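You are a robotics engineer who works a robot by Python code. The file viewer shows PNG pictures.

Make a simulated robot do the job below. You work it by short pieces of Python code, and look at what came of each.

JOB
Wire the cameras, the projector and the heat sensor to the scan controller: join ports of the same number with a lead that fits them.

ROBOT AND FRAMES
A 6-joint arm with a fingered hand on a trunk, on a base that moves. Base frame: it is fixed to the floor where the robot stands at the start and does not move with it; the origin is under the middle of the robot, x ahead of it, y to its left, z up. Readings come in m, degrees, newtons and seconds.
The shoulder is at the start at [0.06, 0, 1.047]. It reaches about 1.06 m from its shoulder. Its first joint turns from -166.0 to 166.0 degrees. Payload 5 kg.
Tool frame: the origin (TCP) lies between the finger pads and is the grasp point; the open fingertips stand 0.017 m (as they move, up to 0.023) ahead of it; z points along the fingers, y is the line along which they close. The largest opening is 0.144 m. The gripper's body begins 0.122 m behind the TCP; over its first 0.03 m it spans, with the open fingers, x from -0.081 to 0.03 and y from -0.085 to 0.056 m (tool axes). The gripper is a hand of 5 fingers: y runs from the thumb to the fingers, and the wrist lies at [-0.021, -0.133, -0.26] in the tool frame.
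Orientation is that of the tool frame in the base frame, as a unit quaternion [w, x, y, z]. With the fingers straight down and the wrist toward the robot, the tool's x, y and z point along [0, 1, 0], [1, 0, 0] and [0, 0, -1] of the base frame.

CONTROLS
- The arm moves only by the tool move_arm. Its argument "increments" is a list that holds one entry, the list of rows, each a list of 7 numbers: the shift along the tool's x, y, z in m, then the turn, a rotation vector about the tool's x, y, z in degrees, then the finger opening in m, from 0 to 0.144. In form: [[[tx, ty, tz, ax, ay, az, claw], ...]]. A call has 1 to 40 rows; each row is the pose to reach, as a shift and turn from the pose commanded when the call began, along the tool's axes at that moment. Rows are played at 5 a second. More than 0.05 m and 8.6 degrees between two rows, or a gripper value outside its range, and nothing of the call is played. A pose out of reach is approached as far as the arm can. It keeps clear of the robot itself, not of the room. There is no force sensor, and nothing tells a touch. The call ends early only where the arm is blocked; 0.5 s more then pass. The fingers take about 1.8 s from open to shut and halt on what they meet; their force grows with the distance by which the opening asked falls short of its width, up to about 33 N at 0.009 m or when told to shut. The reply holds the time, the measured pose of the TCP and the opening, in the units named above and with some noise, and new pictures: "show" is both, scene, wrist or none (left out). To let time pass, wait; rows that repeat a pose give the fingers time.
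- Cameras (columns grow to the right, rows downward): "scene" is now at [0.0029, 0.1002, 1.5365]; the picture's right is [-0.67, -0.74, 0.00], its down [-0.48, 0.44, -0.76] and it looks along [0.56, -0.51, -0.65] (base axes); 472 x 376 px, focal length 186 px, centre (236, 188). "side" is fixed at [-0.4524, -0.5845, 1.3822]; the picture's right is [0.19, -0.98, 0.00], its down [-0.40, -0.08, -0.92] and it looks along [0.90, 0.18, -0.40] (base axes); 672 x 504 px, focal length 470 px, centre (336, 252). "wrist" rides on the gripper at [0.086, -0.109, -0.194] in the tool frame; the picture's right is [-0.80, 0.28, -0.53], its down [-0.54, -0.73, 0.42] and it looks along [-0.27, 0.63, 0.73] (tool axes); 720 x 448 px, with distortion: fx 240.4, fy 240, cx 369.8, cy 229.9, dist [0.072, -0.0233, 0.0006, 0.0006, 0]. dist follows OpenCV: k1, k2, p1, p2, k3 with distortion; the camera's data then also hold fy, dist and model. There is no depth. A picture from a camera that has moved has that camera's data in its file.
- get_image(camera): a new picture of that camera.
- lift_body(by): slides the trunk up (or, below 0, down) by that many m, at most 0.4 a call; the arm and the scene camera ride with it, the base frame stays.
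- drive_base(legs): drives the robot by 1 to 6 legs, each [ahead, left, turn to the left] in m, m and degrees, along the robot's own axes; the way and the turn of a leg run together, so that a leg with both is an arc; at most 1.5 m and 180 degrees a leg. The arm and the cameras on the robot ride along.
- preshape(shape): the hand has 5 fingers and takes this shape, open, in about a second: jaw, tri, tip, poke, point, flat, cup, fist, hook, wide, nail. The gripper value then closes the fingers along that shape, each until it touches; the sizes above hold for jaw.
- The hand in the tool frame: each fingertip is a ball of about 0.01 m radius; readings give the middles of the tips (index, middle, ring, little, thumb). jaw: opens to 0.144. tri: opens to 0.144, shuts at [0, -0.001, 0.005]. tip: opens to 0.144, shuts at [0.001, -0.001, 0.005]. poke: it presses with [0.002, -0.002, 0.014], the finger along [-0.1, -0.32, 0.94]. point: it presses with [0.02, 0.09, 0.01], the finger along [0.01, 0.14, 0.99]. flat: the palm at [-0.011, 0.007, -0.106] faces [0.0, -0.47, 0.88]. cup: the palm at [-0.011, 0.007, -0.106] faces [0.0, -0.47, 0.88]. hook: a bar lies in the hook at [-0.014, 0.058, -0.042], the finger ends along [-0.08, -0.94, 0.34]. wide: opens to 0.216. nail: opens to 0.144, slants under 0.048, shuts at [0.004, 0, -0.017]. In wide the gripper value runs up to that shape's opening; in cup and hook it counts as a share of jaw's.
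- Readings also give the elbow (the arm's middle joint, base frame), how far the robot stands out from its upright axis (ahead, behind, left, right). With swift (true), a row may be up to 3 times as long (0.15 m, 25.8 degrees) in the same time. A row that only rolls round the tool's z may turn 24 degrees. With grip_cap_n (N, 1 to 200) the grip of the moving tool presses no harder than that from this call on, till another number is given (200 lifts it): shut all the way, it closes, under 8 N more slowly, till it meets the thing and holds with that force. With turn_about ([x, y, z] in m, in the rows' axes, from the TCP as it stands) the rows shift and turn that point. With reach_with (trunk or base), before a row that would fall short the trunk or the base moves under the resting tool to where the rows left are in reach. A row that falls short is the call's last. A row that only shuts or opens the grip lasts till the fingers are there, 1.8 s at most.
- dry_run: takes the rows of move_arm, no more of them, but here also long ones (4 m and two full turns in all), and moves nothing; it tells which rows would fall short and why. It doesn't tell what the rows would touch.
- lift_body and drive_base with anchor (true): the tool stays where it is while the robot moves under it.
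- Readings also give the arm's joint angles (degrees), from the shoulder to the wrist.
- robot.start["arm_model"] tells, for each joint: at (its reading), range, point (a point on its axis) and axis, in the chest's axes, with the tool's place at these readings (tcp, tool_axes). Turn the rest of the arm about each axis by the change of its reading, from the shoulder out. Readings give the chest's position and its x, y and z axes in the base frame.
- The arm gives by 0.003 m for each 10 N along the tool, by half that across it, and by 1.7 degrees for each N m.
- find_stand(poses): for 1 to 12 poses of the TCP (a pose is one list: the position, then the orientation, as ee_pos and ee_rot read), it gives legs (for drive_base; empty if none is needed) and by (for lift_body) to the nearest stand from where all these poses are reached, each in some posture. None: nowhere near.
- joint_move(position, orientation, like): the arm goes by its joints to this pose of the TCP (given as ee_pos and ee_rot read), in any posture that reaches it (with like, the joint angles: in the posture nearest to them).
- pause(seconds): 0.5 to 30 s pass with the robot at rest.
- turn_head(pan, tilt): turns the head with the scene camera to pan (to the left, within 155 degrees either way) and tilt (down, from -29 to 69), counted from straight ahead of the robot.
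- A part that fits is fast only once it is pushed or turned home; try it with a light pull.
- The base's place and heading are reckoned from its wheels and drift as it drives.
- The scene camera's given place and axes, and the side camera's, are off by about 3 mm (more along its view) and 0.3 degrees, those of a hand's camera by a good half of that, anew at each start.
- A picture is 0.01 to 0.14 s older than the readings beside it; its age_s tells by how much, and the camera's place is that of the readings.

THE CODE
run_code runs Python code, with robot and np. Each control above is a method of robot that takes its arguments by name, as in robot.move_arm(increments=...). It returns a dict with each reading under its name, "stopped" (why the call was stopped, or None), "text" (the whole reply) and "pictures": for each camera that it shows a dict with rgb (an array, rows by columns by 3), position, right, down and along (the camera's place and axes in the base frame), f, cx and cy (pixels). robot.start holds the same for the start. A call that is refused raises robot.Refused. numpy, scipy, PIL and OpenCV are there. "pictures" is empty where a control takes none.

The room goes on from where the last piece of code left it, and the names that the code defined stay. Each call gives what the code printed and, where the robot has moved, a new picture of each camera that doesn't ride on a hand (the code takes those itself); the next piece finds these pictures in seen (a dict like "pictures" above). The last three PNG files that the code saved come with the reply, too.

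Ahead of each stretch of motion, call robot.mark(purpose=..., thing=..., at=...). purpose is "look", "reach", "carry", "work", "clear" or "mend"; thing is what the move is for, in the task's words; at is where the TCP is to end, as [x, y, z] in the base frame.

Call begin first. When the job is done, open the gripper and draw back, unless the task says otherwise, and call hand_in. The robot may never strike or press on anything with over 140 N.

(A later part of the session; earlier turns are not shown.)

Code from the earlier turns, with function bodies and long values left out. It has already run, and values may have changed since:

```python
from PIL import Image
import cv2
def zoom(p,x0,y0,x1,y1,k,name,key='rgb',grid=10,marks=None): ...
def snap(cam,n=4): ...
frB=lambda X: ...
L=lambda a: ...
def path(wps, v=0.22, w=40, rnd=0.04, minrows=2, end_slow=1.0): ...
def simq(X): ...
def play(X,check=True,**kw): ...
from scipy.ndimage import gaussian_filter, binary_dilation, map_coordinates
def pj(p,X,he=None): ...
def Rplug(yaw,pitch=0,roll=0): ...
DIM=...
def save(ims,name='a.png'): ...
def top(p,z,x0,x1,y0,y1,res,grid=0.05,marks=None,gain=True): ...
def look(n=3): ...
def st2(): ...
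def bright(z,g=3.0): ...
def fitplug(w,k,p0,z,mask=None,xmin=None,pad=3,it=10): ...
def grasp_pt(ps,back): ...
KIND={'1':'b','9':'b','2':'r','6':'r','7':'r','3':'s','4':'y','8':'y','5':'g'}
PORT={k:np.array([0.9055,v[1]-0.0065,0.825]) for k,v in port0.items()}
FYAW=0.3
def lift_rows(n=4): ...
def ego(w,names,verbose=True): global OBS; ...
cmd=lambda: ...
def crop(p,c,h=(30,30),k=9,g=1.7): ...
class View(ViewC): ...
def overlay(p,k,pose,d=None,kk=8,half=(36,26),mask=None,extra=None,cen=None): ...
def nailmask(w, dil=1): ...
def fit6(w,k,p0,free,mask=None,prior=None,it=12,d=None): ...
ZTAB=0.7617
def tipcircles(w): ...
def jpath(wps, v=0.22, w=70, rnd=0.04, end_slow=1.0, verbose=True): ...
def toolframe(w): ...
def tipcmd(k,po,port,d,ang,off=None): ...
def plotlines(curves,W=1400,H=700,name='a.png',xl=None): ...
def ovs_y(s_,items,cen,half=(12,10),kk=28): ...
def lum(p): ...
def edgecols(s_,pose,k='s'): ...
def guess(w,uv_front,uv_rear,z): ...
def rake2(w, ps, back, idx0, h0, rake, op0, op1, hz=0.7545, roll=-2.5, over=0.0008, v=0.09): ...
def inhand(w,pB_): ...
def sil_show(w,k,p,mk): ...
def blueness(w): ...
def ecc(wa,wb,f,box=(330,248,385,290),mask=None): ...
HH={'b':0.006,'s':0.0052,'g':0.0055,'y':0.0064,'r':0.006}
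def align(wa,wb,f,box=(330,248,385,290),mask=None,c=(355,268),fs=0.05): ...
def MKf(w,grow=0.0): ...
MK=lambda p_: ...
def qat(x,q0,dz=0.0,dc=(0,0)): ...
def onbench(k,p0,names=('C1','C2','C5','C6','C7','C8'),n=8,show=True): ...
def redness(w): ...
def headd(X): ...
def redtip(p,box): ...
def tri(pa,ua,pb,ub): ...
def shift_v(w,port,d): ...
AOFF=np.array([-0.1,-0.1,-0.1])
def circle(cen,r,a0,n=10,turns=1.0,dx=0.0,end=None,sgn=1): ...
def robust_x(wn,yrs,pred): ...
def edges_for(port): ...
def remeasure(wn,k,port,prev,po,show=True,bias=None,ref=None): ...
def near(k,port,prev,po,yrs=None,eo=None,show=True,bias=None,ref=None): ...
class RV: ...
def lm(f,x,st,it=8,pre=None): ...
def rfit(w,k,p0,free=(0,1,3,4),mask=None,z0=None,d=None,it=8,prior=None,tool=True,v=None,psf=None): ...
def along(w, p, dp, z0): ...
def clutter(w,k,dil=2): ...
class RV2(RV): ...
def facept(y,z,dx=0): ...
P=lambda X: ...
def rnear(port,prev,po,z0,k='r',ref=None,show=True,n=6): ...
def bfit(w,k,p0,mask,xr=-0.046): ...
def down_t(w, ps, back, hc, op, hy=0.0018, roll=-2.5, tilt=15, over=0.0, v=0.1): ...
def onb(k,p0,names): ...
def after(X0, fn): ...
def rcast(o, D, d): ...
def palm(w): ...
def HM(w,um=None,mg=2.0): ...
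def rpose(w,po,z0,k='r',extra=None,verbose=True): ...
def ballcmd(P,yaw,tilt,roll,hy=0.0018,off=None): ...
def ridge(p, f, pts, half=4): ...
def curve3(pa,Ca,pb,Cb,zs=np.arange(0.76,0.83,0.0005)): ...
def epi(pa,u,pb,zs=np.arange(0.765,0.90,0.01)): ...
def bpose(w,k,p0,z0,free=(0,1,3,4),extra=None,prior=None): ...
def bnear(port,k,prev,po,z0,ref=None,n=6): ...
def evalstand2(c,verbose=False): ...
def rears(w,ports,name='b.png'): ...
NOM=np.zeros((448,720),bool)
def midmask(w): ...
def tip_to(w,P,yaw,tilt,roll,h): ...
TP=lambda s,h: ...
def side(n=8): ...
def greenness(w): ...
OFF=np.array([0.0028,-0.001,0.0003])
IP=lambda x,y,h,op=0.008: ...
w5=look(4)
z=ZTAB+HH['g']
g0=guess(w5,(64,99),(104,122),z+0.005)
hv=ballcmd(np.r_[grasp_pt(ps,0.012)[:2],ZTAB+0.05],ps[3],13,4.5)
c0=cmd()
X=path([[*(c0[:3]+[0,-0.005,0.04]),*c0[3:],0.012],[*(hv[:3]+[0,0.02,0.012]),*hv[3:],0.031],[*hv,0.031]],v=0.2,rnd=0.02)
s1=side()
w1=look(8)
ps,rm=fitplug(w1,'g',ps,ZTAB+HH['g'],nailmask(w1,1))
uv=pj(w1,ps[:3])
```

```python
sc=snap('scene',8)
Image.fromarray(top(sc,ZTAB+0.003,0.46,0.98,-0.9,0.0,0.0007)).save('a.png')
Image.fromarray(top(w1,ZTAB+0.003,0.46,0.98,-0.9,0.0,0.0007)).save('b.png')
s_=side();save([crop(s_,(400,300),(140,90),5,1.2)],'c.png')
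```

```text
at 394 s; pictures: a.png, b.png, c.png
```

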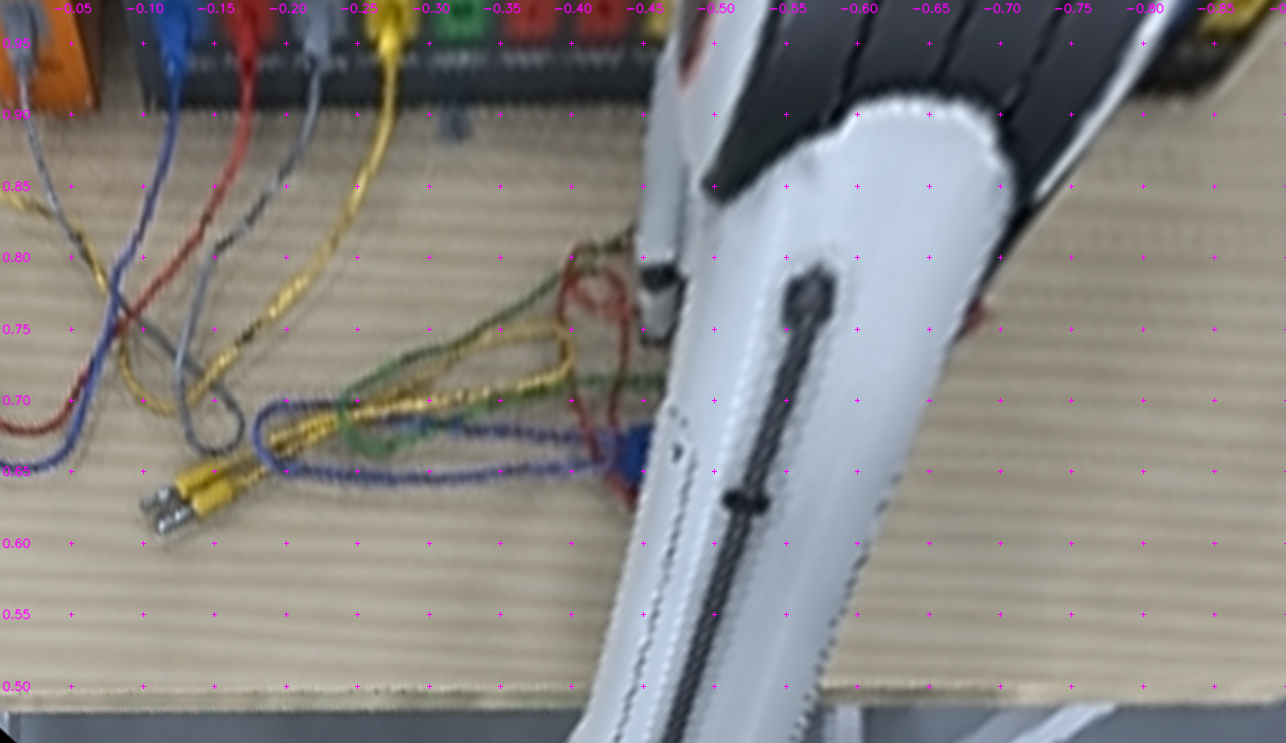

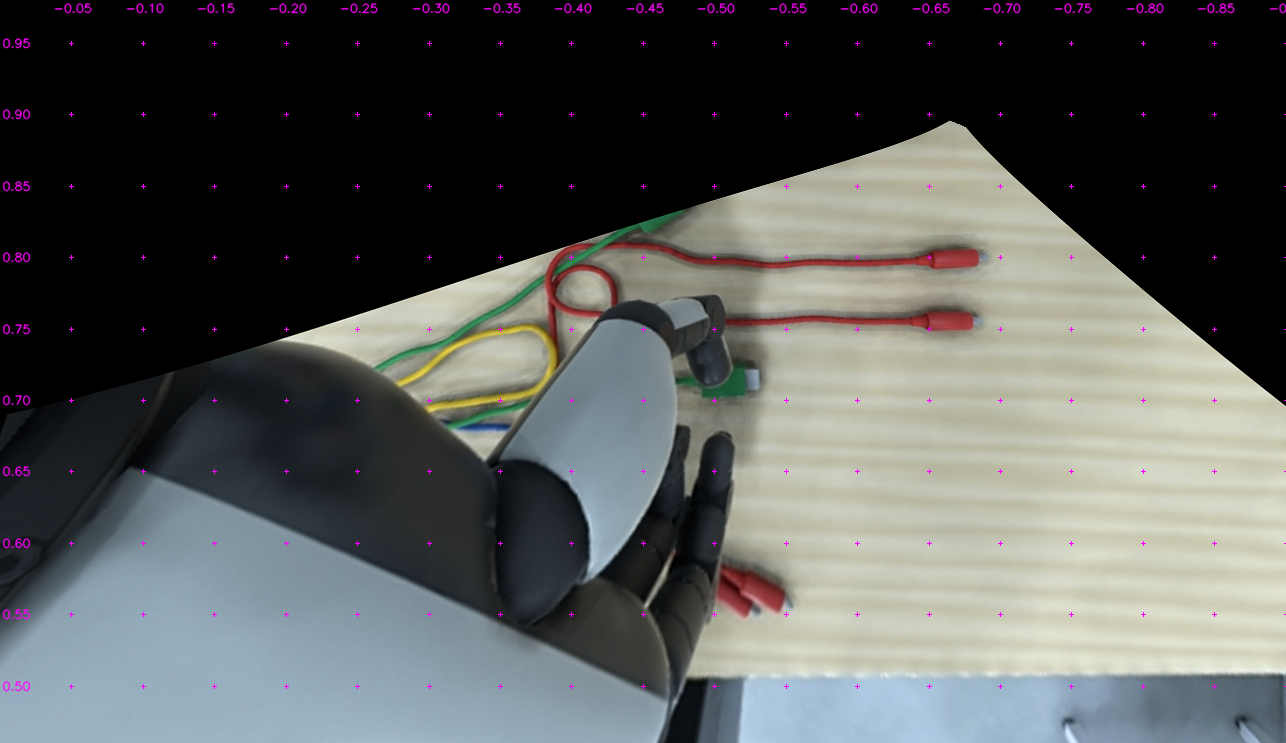

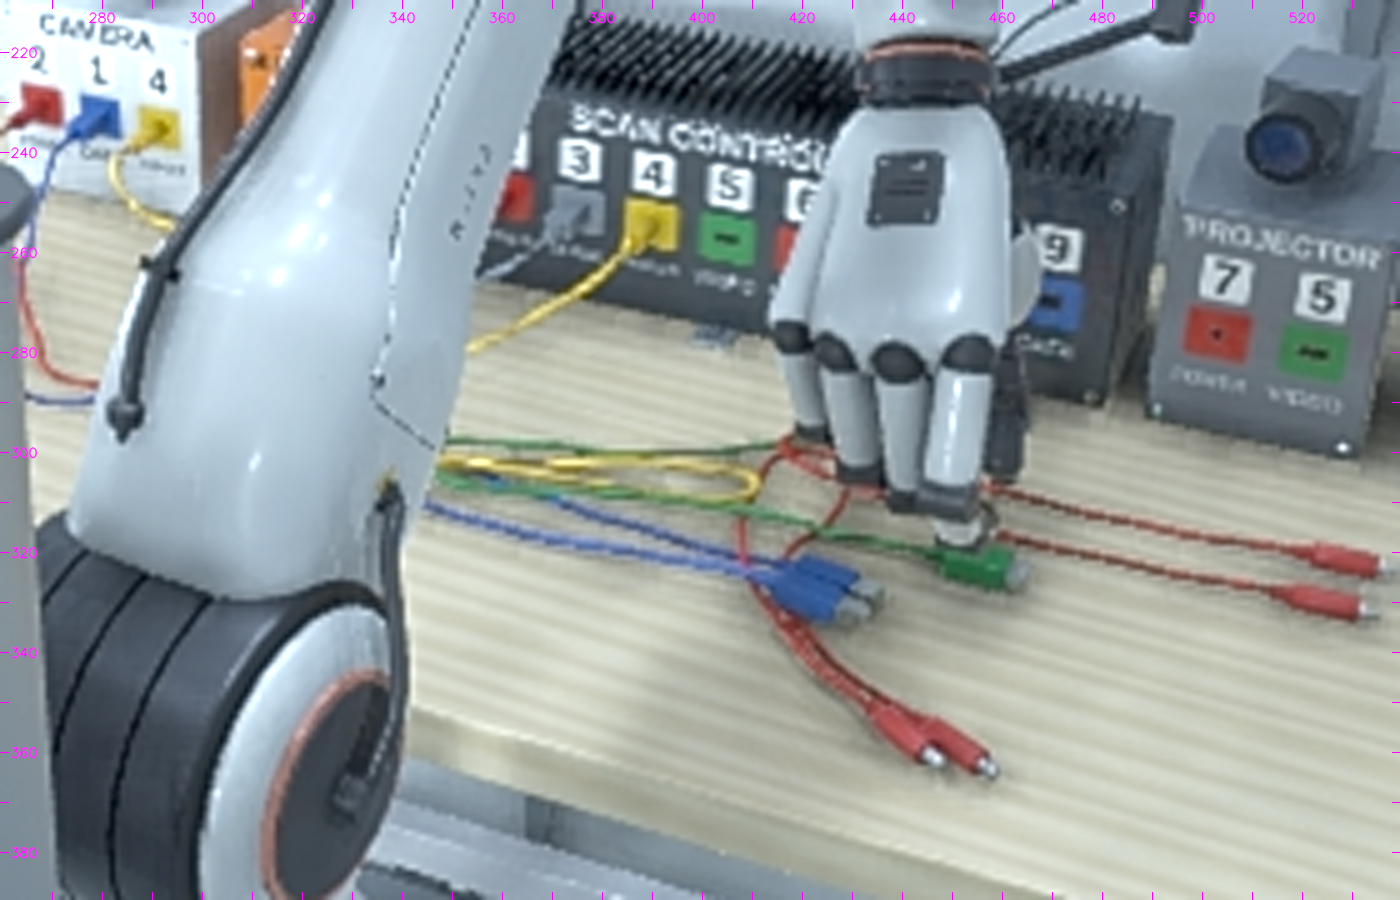

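```python
X=down_t(w1,ps,back=0.0195,hc=0.0122,op=0.029,roll=4.5,tilt=13,v=0.06)
print(X[-1],len(X),simq(X))
robot.mark(purpose='reach',thing='green video lead, first plug',at=L(frB(X[-1][:3])))
play(X,grip_cap_n=5)
w2=look(8);st2()
p2,rm=fitplug(w2,'g',ps,ZTAB+HH['g'],HM(w2));print(p2,rm);ph2=inhand(w2,p2);print(ph2)
uv=(357,272)
save([overlay(w2,'g',p2,kk=10,half=(36,30),cen=uv),crop(w2,uv,(36,30),10,1.6)],'a.png')
```

```text
[  0.7141  -0.4998   0.7576 -88.3066  13.0001   4.633    0.029 ] 7 {'err': np.float64(0.0001), 'smin': np.float64(0.093), 'dq': array([0., 1., 0., 0., 1., 1., 1.]), 'q': array([  5.,  36.,   0.,  87., -48., 107., 148.]), 'lo': array([  5.,  34.,   0.,  85., -52., 107., 143.]), 'hi': array([  6.,  36.,   0.,  87., -48., 113., 148.])}
t 395.9 tcp [ 0.7166 -0.5024  0.7579] [-88.04  13.     4.43] dev mm [ 2.5 -2.7  0.3] [ 0.27 -0.   -0.2 ] open 0.0297 tips [  2.7  25.  -15.4   2.9 -26.6 -17.8]
[  0.7158  -0.521    0.7672 -87.5605   0.       0.    ] (2.71, 5.24)
[  0.0197   0.0003   0.0058   0.5076 -13.0999  -4.2905]
at 396 s; pictures: scene, side, a.png
```

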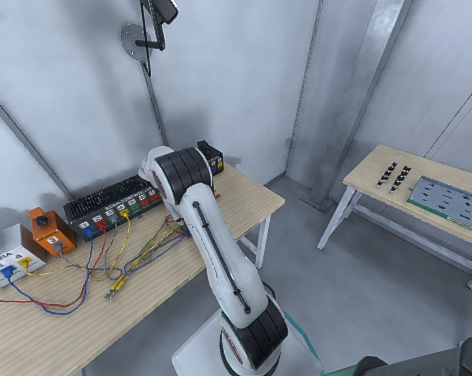

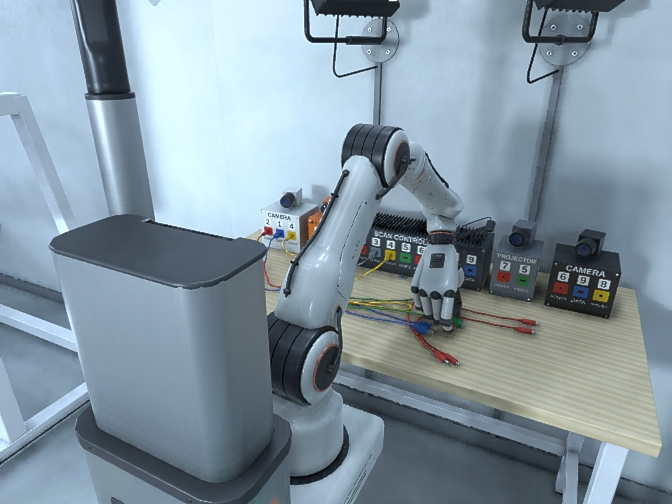

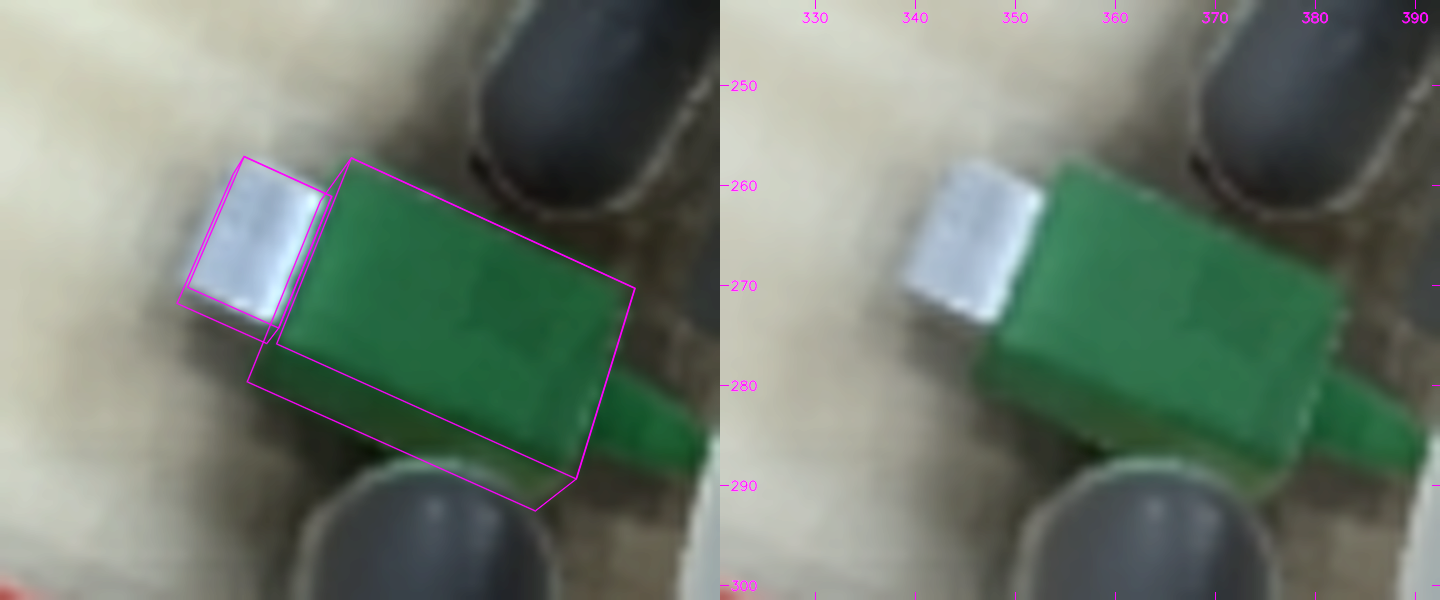

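```python
w2=look(16);mk=HM(w2)
v=View(w2,'g',p2,mk,pad=3);d0=np.array(DIM['g'],float)
def un(x):
    p=p2.copy();p[[0,1,3]]=x[:3];return p,x[3:9]
x,sg=lm(lambda x:v.res('g',*un(x)),np.r_[p2[[0,1,3]],d0],[3e-4,3e-4,.7]+[3e-4]*6,12,lambda x:v.reweight('g',*un(x)))
print(x[:3],(x[3:]*1000).round(2),(sg*1000).round(2),v.rms)
pg,dg=un(x)
save([overlay(w2,'g',pg,d=dg,kk=10,half=(36,30),cen=uv),crop(w2,uv,(36,30),10,1.6)],'a.png')
```

```text
[  0.7151  -0.5206 -88.7455] [10.12  7.12  0.26 29.05  9.51  5.03] [  0.05   0.04 186.6    0.08   0.08   0.13   0.15   0.09   0.18] (2.44, 4.9)
at 396 s; pictures: a.png
```

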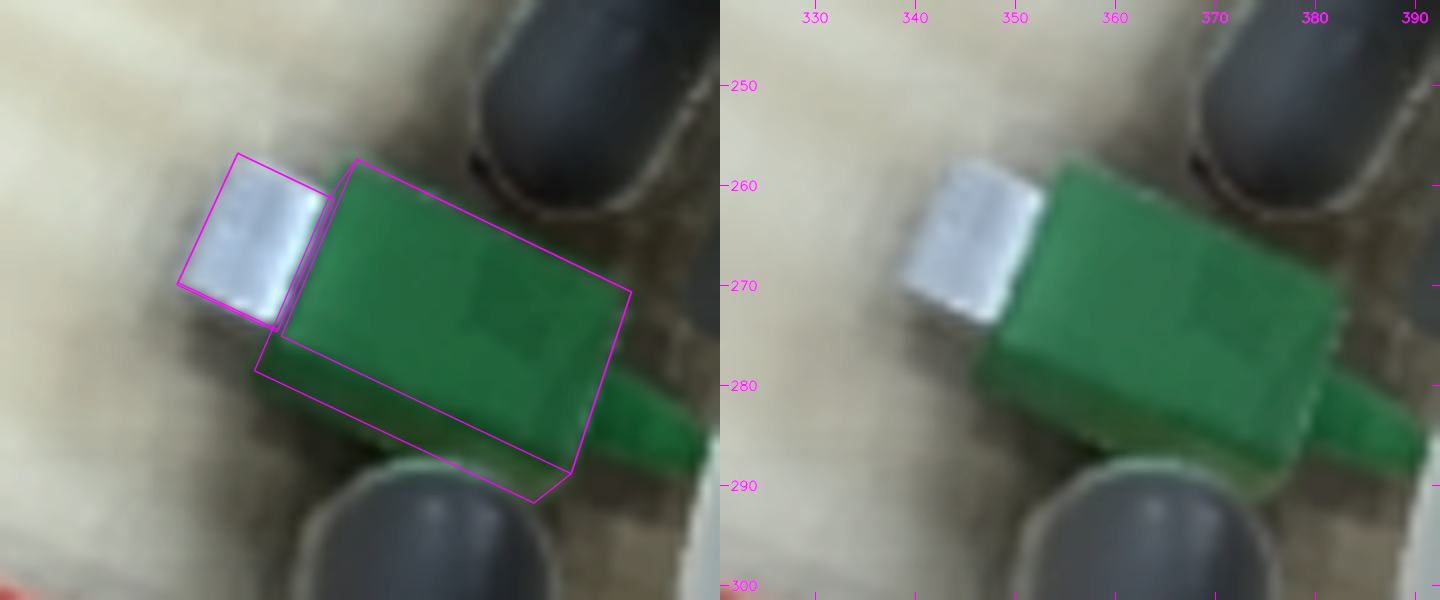

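```python
def prect(w,p,h,x0=-0.036,x1=0.016,y0=-0.018,y1=0.018,res=0.0001):
    xs=np.arange(x0,x1,res);ys=np.arange(y1,y0,-res);XX,YY=np.meshgrid(xs,ys);P=np.stack([XX,YY,np.full(XX.shape,h)],-1)@Rplug(*p[3:]).T+p[:3]
    uv=pj(w,P).astype(np.float32);return xs,ys,cv2.remap(w['rgb'].astype(np.float32),uv[...,0],uv[...,1],cv2.INTER_CUBIC)
def showp(w,p,hs,name='a.png',g=1.4):
    ims=[]
    for h in hs:
        xs,ys,im=prect(w,p,h,res=0.00007);im=np.ascontiguousarray(np.clip(im*g,0,255).astype(np.uint8))
        for x in np.arange(-0.035,0.016,0.005):
            for y in np.arange(-0.015,0.016,0.005): cv2.drawMarker(im,(int((x-xs[0])/0.00007),int((ys[0]-y)/0.00007)),(255,0,255) if abs(x*y)>1e-9 else (255,255,0),cv2.MARKER_CROSS,5,1)
        ims.append(im)
    save(ims,name)
showp(w2,p2,[0.0055,0.0022])
def edgeprof(w,p,h,axis,c,rng,span,f):
    xs,ys,im=prect(w,p,h);F=f(im)
    if axis=='y':
        pr=F[:,(xs>span[0])&(xs<span[1])].mean(1);t=ys
    else:
        pr=F[(ys>span[0])&(ys<span[1])].mean(0);t=xs
    g=np.abs(gaussian_filter(pr,3,order=1));m=np.abs(t-c)<rng;j=np.argmax(g*m);ww=np.maximum(g-0.6*g[j],0)*(np.abs(t-t[j])<0.001);return round(float(ww@t/ww.sum())*1000,2),round(float(g[j]),2)
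lum=lambda im:im@[.299,.587,.114];grn=lambda im:im[...,1]-(im[...,0]+im[...,2])/2
for nm,f in (('lum',lum),('grn',grn)):
    print(nm,'body L/R front',edgeprof(w2,p2,.0055,'y',.0098,.002,(-.010,-.003),f),edgeprof(w2,p2,.0055,'y',-.0098,.002,(-.008,-.002),f),'rear part',edgeprof(w2,p2,.0055,'y',.0098,.002,(-.027,-.020),f),edgeprof(w2,p2,.0055,'y',-.0098,.002,(-.027,-.020),f))
    print('  front',edgeprof(w2,p2,.0055,'x',0,.002,(-.006,.0),f),edgeprof(w2,p2,.0055,'x',0,.002,(0,.006),f),'rear',edgeprof(w2,p2,.0055,'x',-.029,.002,(-.008,-.003),f),edgeprof(w2,p2,.0055,'x',-.029,.002,(.006,.009),f))
    print('  pin L/R',edgeprof(w2,p2,.0022,'y',.007,.002,(.002,.008),f),edgeprof(w2,p2,.0022,'y',-.007,.002,(.002,.008),f),'tip',edgeprof(w2,p2,.0022,'x',.009,.002,(-.005,.005),f),'bottom edge',edgeprof(w2,p2,-.0055,'y',.0098,.002,(-.010,-.003),f))
```

```text
lum body L/R front (9.14, 0.74) (-10.4, 1.0) rear part (10.3, 0.66) (-9.77, 1.0)
  front (0.81, 4.65) (0.74, 5.64) rear (-30.02, 1.07) (-29.33, 1.23)
  pin L/R (7.18, 4.48) (-7.34, 1.85) tip (9.54, 1.05) bottom edge (9.89, 0.54)
grn body L/R front (9.96, 0.37) (-9.84, 0.85) rear part (12.0, 0.33) (-9.63, 0.81)
  front (0.66, 1.2) (0.56, 1.16) rear (-29.35, 0.81) (-29.33, 0.63)
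  pin L/R (7.41, 0.12) (-6.56, 0.15) tip (9.12, 0.13) bottom edge (9.84, 0.47)
at 396 s; pictures: a.png
```

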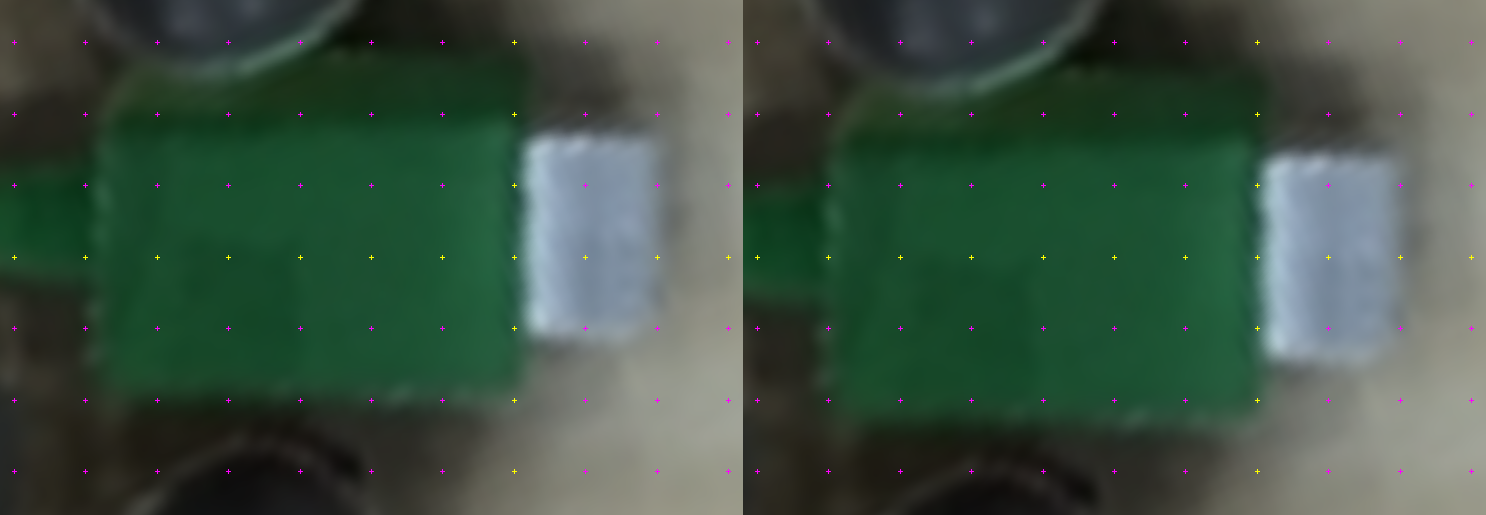

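```python
play([[*cmd(),0.0]],grip_cap_n=5)
play([[*cmd(),0.0]],grip_cap_n=14)
w3=look(12);st2()
p3,rm=fitplug(w3,'g',p2,ZTAB+HH['g'],HM(w3));print(p3,rm);ph=inhand(w3,p3);print((ph[:3]*1000).round(2),ph[3:].round(1))
p6,sg,rm=fit6(w3,'g',p3,[0,1,3,5],HM(w3));print(p6,sg,rm)
p6b,sg,rm=fit6(w2,'g',p2,[0,1,3,5],HM(w2));print(p6b,sg,rm)
save([overlay(w3,'g',p3,kk=10,half=(36,30),cen=uv),crop(w3,uv,(36,30),10,1.6)],'a.png')
showp(w3,p3,[0.0055,0.0022],'b.png')
```

```text
t 397.9 tcp [ 0.7165 -0.5021  0.7579] [-88.06  12.97   4.42] dev mm [ 2.4 -2.4  0.4] [ 0.25 -0.03 -0.21] open 0.0139 tips [  3.6  15.2 -15.9   2.8 -19.8 -19.1]
[  0.7181  -0.5213   0.7672 -87.3846   0.       0.    ] (3.22, 5.55)
[20.31  2.67  5.39] [  0.7 -13.1  -4.2]
[  0.7181  -0.5214   0.7672 -87.0558   0.      -6.6121] [0.0001 0.     0.2912 1.3032] (3.18, 5.34)
[  0.7158  -0.521    0.7672 -87.8714   0.       1.2233] [0.0001 0.     0.2723 1.338 ] (2.85, 5.36)
at 398 s; pictures: scene, side, a.png, b.png
```

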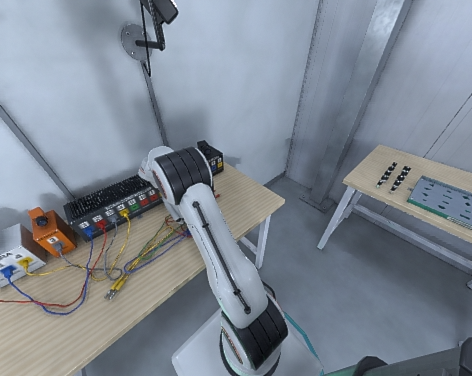

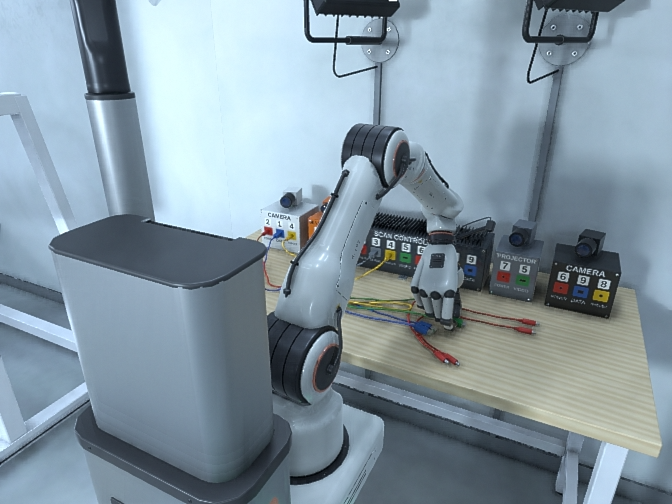

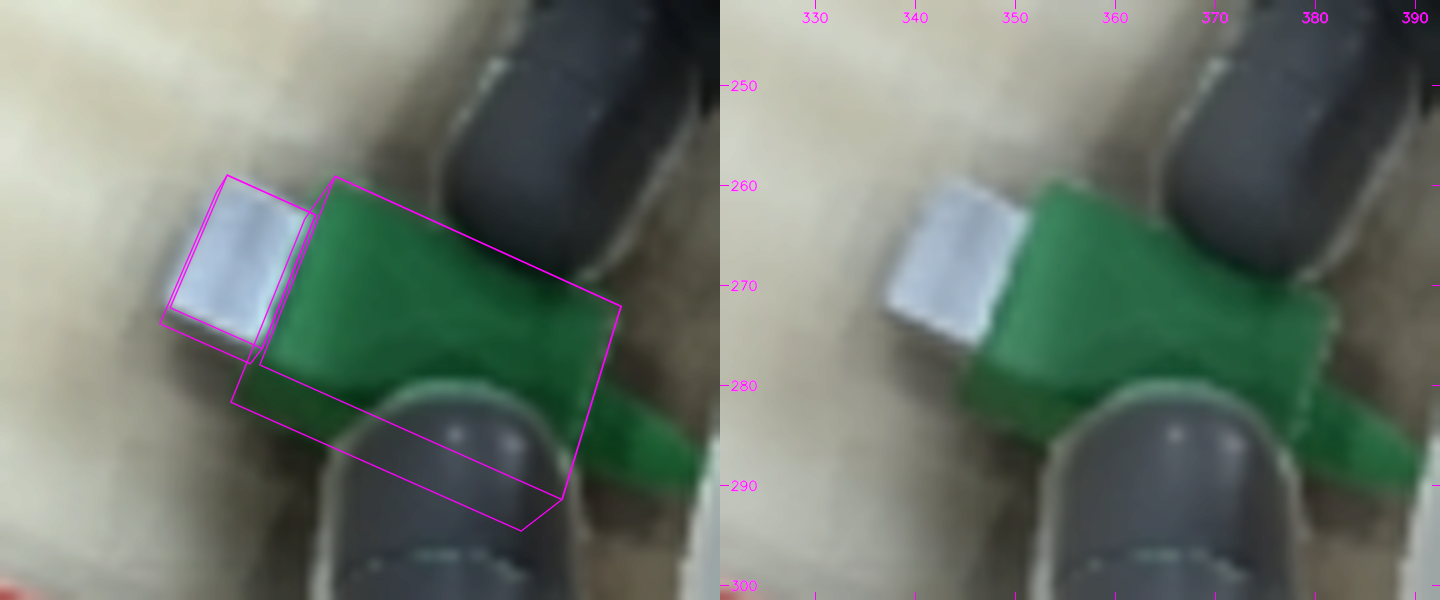

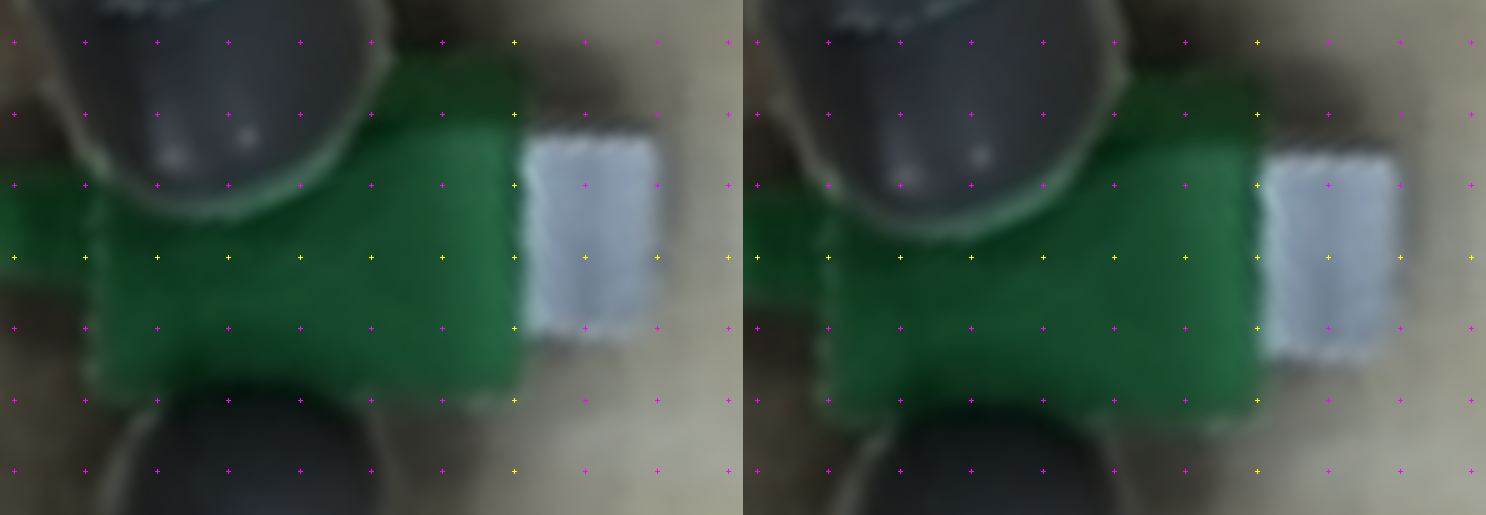

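```python
R_=Rplug(*ph[3:]);Z0=ph[2]-(ph[0]-0.004)*R_[2,0]/R_[0,0];print(Z0)
po=bpose(w3,'g',ph,Z0,(0,1,3));po_b=po.copy();wb=w3
t=tipcmd('g',po,'C5',(-75,0,0),(0,0,0));print(t,OFF,AOFF)
c0=cmd()
X=after(np.array(lift_rows(2)),lambda:jpath([[c0[0]+0.005,c0[1]+0.01,c0[2]+0.055,c0[3]+8,c0[4],c0[5],0],[t[0]-0.03,t[1]-0.04,t[2]+0.012,-12,t[4],t[5],0],[*t,0]],v=0.15,w=50,rnd=0.05))
print(len(X));print(X.round(3))
```

```text
0.009185655322615416
[20.33  2.68  5.39] [  0.9 -13.1  -4.2] tip [29.15  2.82  3.34] sg [0.3] (3.18, 5.56)
[ 0.8032 -0.3105  0.8102 -0.6632 12.9185  4.3497] [ 0.0028 -0.001   0.0003] [-0.1 -0.1 -0.1]
rows 17 max turn 7.8 tilt 13.0 13.0 roll 4.0 5.0 {'err': np.float64(0.0001), 'smin': np.float64(0.095), 'dq': array([2., 2., 0., 2., 2., 3., 3.]), 'q': array([-19.,  21.,   0., 102., -61.,  75., 113.]), 'lo': array([-19.,  20.,   0.,  86., -61.,  75., 113.]), 'hi': array([  5.,  35.,   0., 103., -50., 111., 146.])}
19
[[  0.714  -0.5     0.766 -88.307  13.      4.633   0.   ]
 [  0.714  -0.5     0.774 -88.307  13.      4.633   0.   ]
 [  0.714  -0.499   0.777 -87.669  12.989   4.641   0.   ]
 [  0.716  -0.497   0.786 -85.744  12.973   4.64    0.   ]
 [  0.718  -0.491   0.8   -81.893  12.952   4.694   0.   ]
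 [  0.724  -0.478   0.809 -74.553  12.889   4.949   0.   ]
 [  0.729  -0.463   0.813 -66.714  12.846   5.177   0.   ]
 [  0.735  -0.448   0.815 -59.04   12.823   5.338   0.   ]
 [  0.741  -0.433   0.816 -51.536  12.816   5.433   0.   ]
 [  0.747  -0.418   0.818 -44.146  12.828   5.444   0.   ]
 [  0.753  -0.403   0.819 -36.867  12.853   5.368   0.   ]
 [  0.759  -0.388   0.82  -29.7    12.882   5.204   0.   ]
 [  0.765  -0.373   0.82  -22.675  12.902   4.973   0.   ]
 [  0.772  -0.358   0.82  -16.14   12.907   4.71    0.   ]
 [  0.78   -0.343   0.819 -10.363  12.897   4.471   0.   ]
 [  0.789  -0.329   0.816  -5.896  12.889   4.37    0.   ]
 [  0.797  -0.319   0.813  -2.974  12.9     4.365   0.   ]
 [  0.802  -0.313   0.811  -1.237  12.915   4.356   0.   ]
 [  0.803  -0.311   0.81   -0.663  12.919   4.35    0.   ]]
at 398 s; pictures: none, as the robot has not moved
```

```python
robot.mark(purpose='carry',thing='green video lead to scan controller port 5',at=L(frB(t[:3])))
play(X)
ws=look(10);st2();ego(ws,['C5','C6','C7'])
pn=bpose(ws,'g',po,Z0,(0,1,3));pn4=bpose(ws,'g',po,Z0,(0,1,3,4));pn5=bpose(ws,'g',po,Z0,(0,1,3,4,5))
q=toolframe(ws)
save([overlay(q,'g',pn,kk=10,half=(36,30),cen=uv),crop(ws,uv,(36,30),10,1.6)],'a.png')
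Image.fromarray(bright(ws['rgb'],1.5)).resize((1440,896),Image.BICUBIC).save('b.png')
```

```text
t 402.3 tcp [ 0.8053 -0.3116  0.8099] [-0.29 12.93  4.29] dev mm [ 2.1 -1.1 -0.3] [ 0.38  0.01 -0.06] open 0.0135 tips [  3.6  15.2 -15.9   2.8 -19.8 -19.1]
resid [('C5', [-0.01, 0.02], 0.15), ('C6', [0.04, 0.06], 0.12), ('C7', [-0.03, -0.09], 0.13)]
corr mm [-0.8   0.62  0.06] [-0.004  0.012  0.01 ] face [0.9069 0.3725 0.8206] [45.12 46.01 47.74 44.98]
[20.77  2.87  5.29] [  1.6 -13.1  -4.2] tip [29.59  3.12  3.24] sg [0.1] (2.97, 3.99)
[20.64  2.66  4.89] [  0.9 -14.5  -4.2] tip [29.41  2.8   2.63] sg [0.2 0.3] (2.96, 3.95)
[20.68  2.7   4.93] [  1.  -14.3  -7.4] tip [29.45  2.85  2.69] sg [0.2 0.3 0.5] (2.91, 4.0)
at 402 s; pictures: scene, side, a.png, b.png
```

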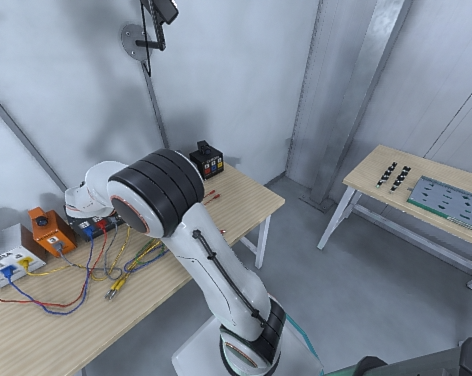

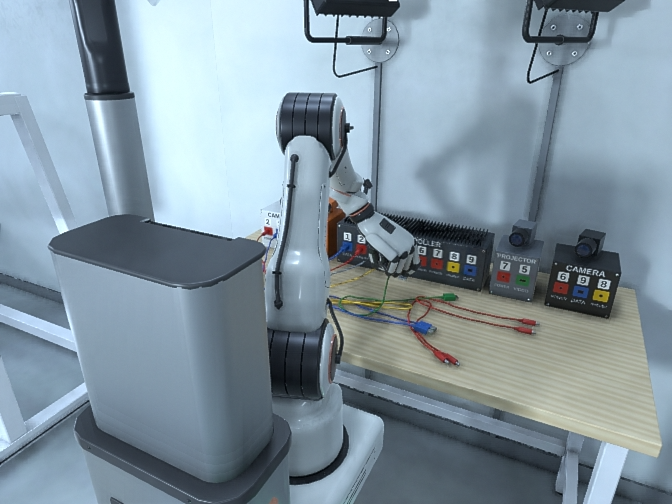

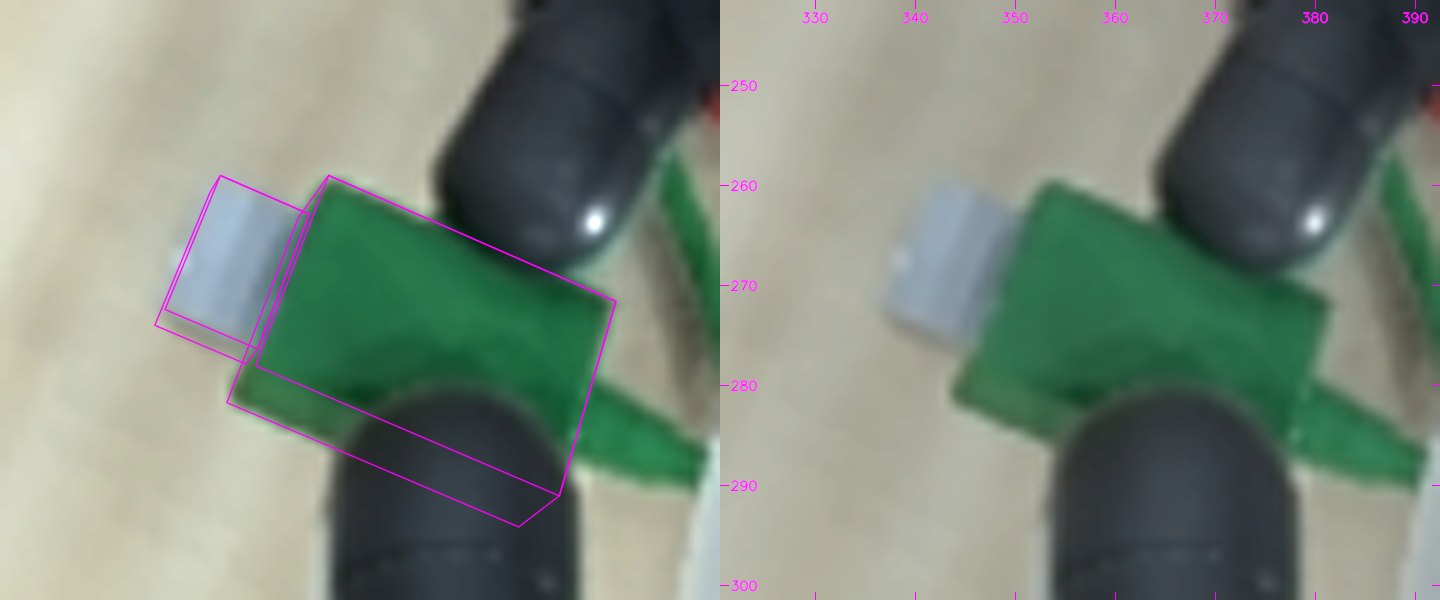

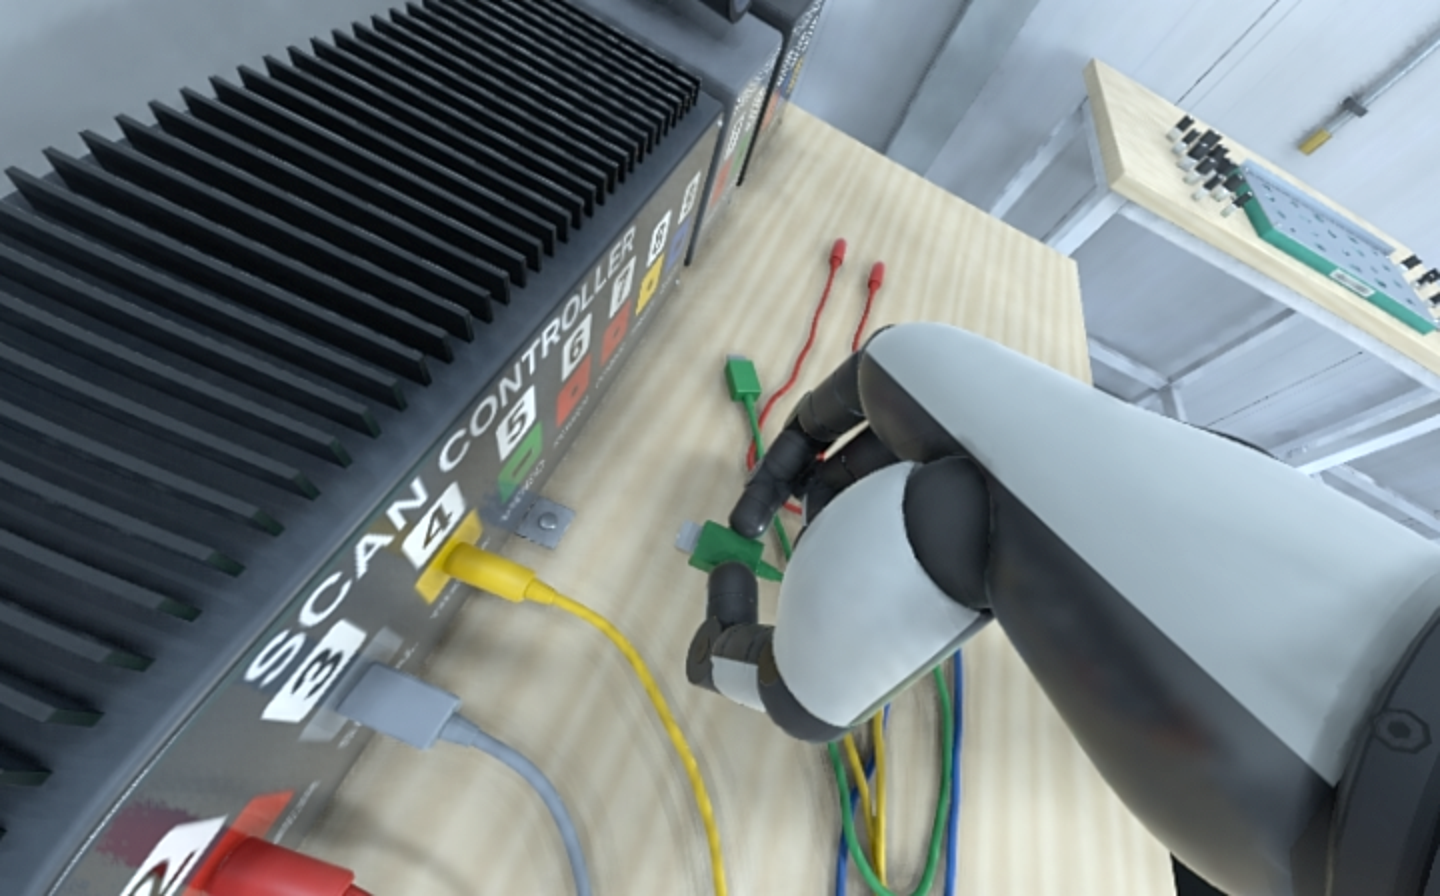

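```python
for w_ in (wb,ws):
    bpose(w_,'g',po,Z0,(0,1,3,4));bpose(w_,'g',po,Z0,(0,1,3,5))
gr=lambda w:np.clip((w['rgb'][...,1].astype(float)-w['rgb'][...,[0,2]].astype(float).mean(2)),0,100)
align(wb,ws,greenness,box=(338,254,392,292),mask=HM(ws))
align(wb,ws,gr,box=(338,254,392,292),mask=HM(ws),fs=3)
def pr2(ws_,p,h,g=1.4,res=0.00007):
    ims=[]
    for w_ in ws_:
        xs,ys,im=prect(toolframe(w_),p,h,res=res);im=im*(150/np.percentile(im[...,1],90));im=np.ascontiguousarray(np.clip(im,0,255).astype(np.uint8))
        for x in np.arange(-0.035,0.016,0.005):
            for y in np.arange(-0.015,0.016,0.005): cv2.drawMarker(im,(int((x-xs[0])/res),int((ys[0]-y)/res)),(255,0,255) if abs(x*y)>1e-9 else (255,255,0),cv2.MARKER_CROSS,5,1)
        ims.append(im)
    return ims
save(pr2([wb,ws],po,0.0055),'a.png');save(pr2([wb,ws],po,0.0022),'b.png')
for w_ in (wb,ws):
    q=toolframe(w_)
    for nm,f in (('lum',lum),('grn',grn)):
        print(nm,'L/R',edgeprof(q,po,.0055,'y',.0098,.002,(-.008,-.002),f),edgeprof(q,po,.0055,'y',-.0098,.002,(-.008,-.002),f),'R rear',edgeprof(q,po,.0055,'y',-.0098,.002,(-.029,-.025),f),'bot',edgeprof(q,po,-.0055,'y',.0098,.002,(-.007,-.002),f),'front',edgeprof(q,po,.0055,'x',0,.002,(-.006,.006),f),'rear',edgeprof(q,po,.0055,'x',-.029,.002,(-.008,-.003),f),'pin',edgeprof(q,po,.0022,'y',.007,.002,(.002,.008),f),edgeprof(q,po,.0022,'y',-.007,.002,(.002,.008),f),edgeprof(q,po,.0022,'x',.009,.002,(-.005,.005),f))
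```

```text
[20.6   3.11  6.14] [  1.9 -10.4  -4.2] tip [29.51  3.41  4.5 ] sg [0.3 0.6] (3.17, 5.45)
[20.34  2.69  5.39] [  1.1 -13.1 -11.3] tip [29.16  2.85  3.34] sg [0.2 1.1] (3.18, 5.33)
[20.64  2.66  4.89] [  0.9 -14.5  -4.2] tip [29.41  2.8   2.63] sg [0.2 0.3] (2.96, 3.95)
[20.79  2.89  5.28] [  1.7 -13.1  -7.5] tip [29.61  3.14  3.23] sg [0.1 0.4] (2.93, 4.04)
shift [-0.7  -0.01] turn -1.04
shift [-0.32  0.36] turn -0.79
lum L/R (8.94, 1.05) (-10.85, 0.43) R rear (-10.1, 0.38) bot (10.41, 0.31) front (0.66, 4.04) rear (-30.14, 1.32) pin (7.13, 4.55) (-7.25, 1.67) (9.52, 1.31)
grn L/R (9.55, 0.26) (-9.74, 0.9) R rear (-9.87, 0.59) bot (9.79, 0.54) front (0.6, 1.25) rear (-29.59, 0.77) pin (7.51, 0.12) (-6.77, 0.12) (10.32, 0.13)
lum L/R (10.12, 0.54) (-9.66, 3.63) R rear (-10.13, 2.7) bot (9.96, 3.86) front (1.12, 1.22) rear (-29.04, 2.6) pin (9.03, 1.15) (-6.85, 0.35) (9.22, 0.21)
grn L/R (12.33, 0.1) (-9.3, 0.84) R rear (-9.36, 0.53) bot (9.87, 0.71) front (0.88, 1.05) rear (-29.16, 0.87) pin (8.15, 0.13) (-7.15, 0.11) (9.9, 0.17)
at 402 s; pictures: a.png, b.png
```

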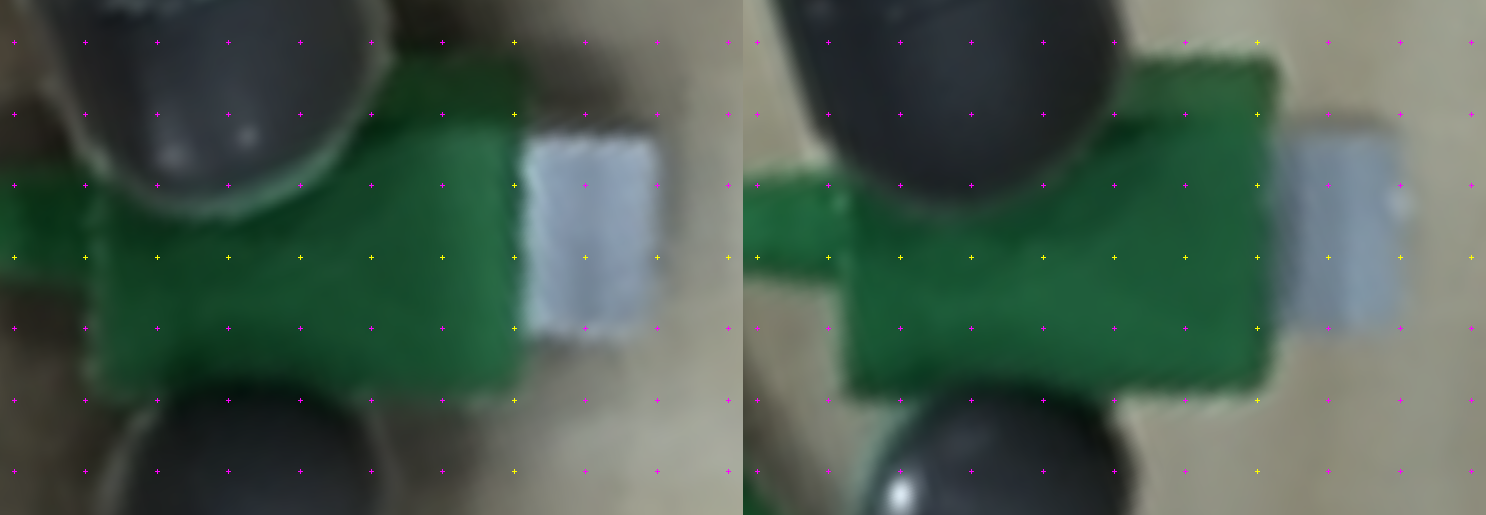

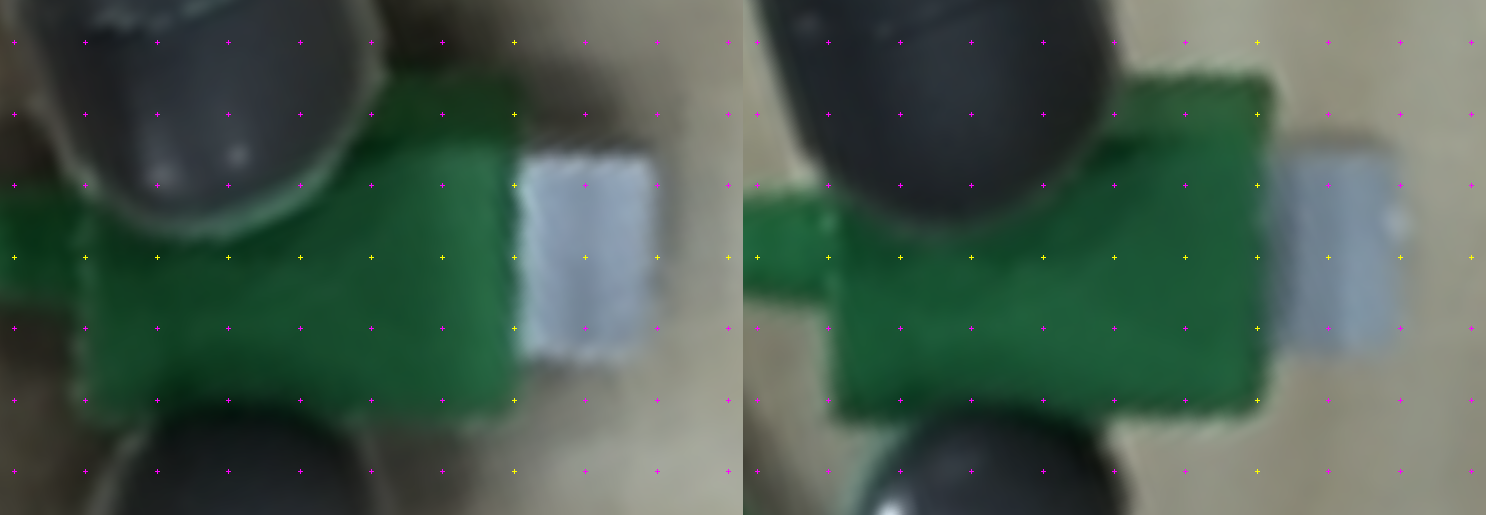

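```python
print(tipcircles(wb),tipcircles(ws),wb['tips'],ws['tips'])
align(wb,ws,lambda w:lum(w['rgb'].astype(float)),box=(350,300,380,345),c=(365,320),fs=3)
def frect(w,port,half=0.02,res=0.00008):
    ys=np.arange(half,-half,-res);zs=np.arange(half,-half,-res);YY,ZZ=np.meshgrid(ys,zs);P=PORT[port]+np.stack([np.full(YY.shape,0.0),YY,ZZ],-1)@Rplug(FYAW).T
    uv=pj(w,P).astype(np.float32);im=cv2.remap(w['rgb'],uv[...,0],uv[...,1],cv2.INTER_CUBIC);im=np.ascontiguousarray(bright(im,1.6));k=KIND[port[1]];d=DIM[k];n=im.shape[0]
    cv2.rectangle(im,(int(n/2-d[1]/res),int(n/2-d[2]/res)),(int(n/2+d[1]/res),int(n/2+d[2]/res)),(255,0,255),1);return im
save([frect(ws,'C5'),frect(ws,'C6'),frect(s_,'C5')],'a.png')
```

```text
[[374.5287 259.5207]
 [365.7533 292.864 ]] [[373.978  259.2736]
 [365.4962 292.1954]] [[ 0.0036  0.0152 -0.0159]
 [ 0.0028 -0.0198 -0.0191]] [[ 0.0036  0.0152 -0.0159]
 [ 0.0028 -0.0198 -0.0191]]
shift [-0.09  0.  ] turn -0.22
at 402 s; pictures: a.png
```

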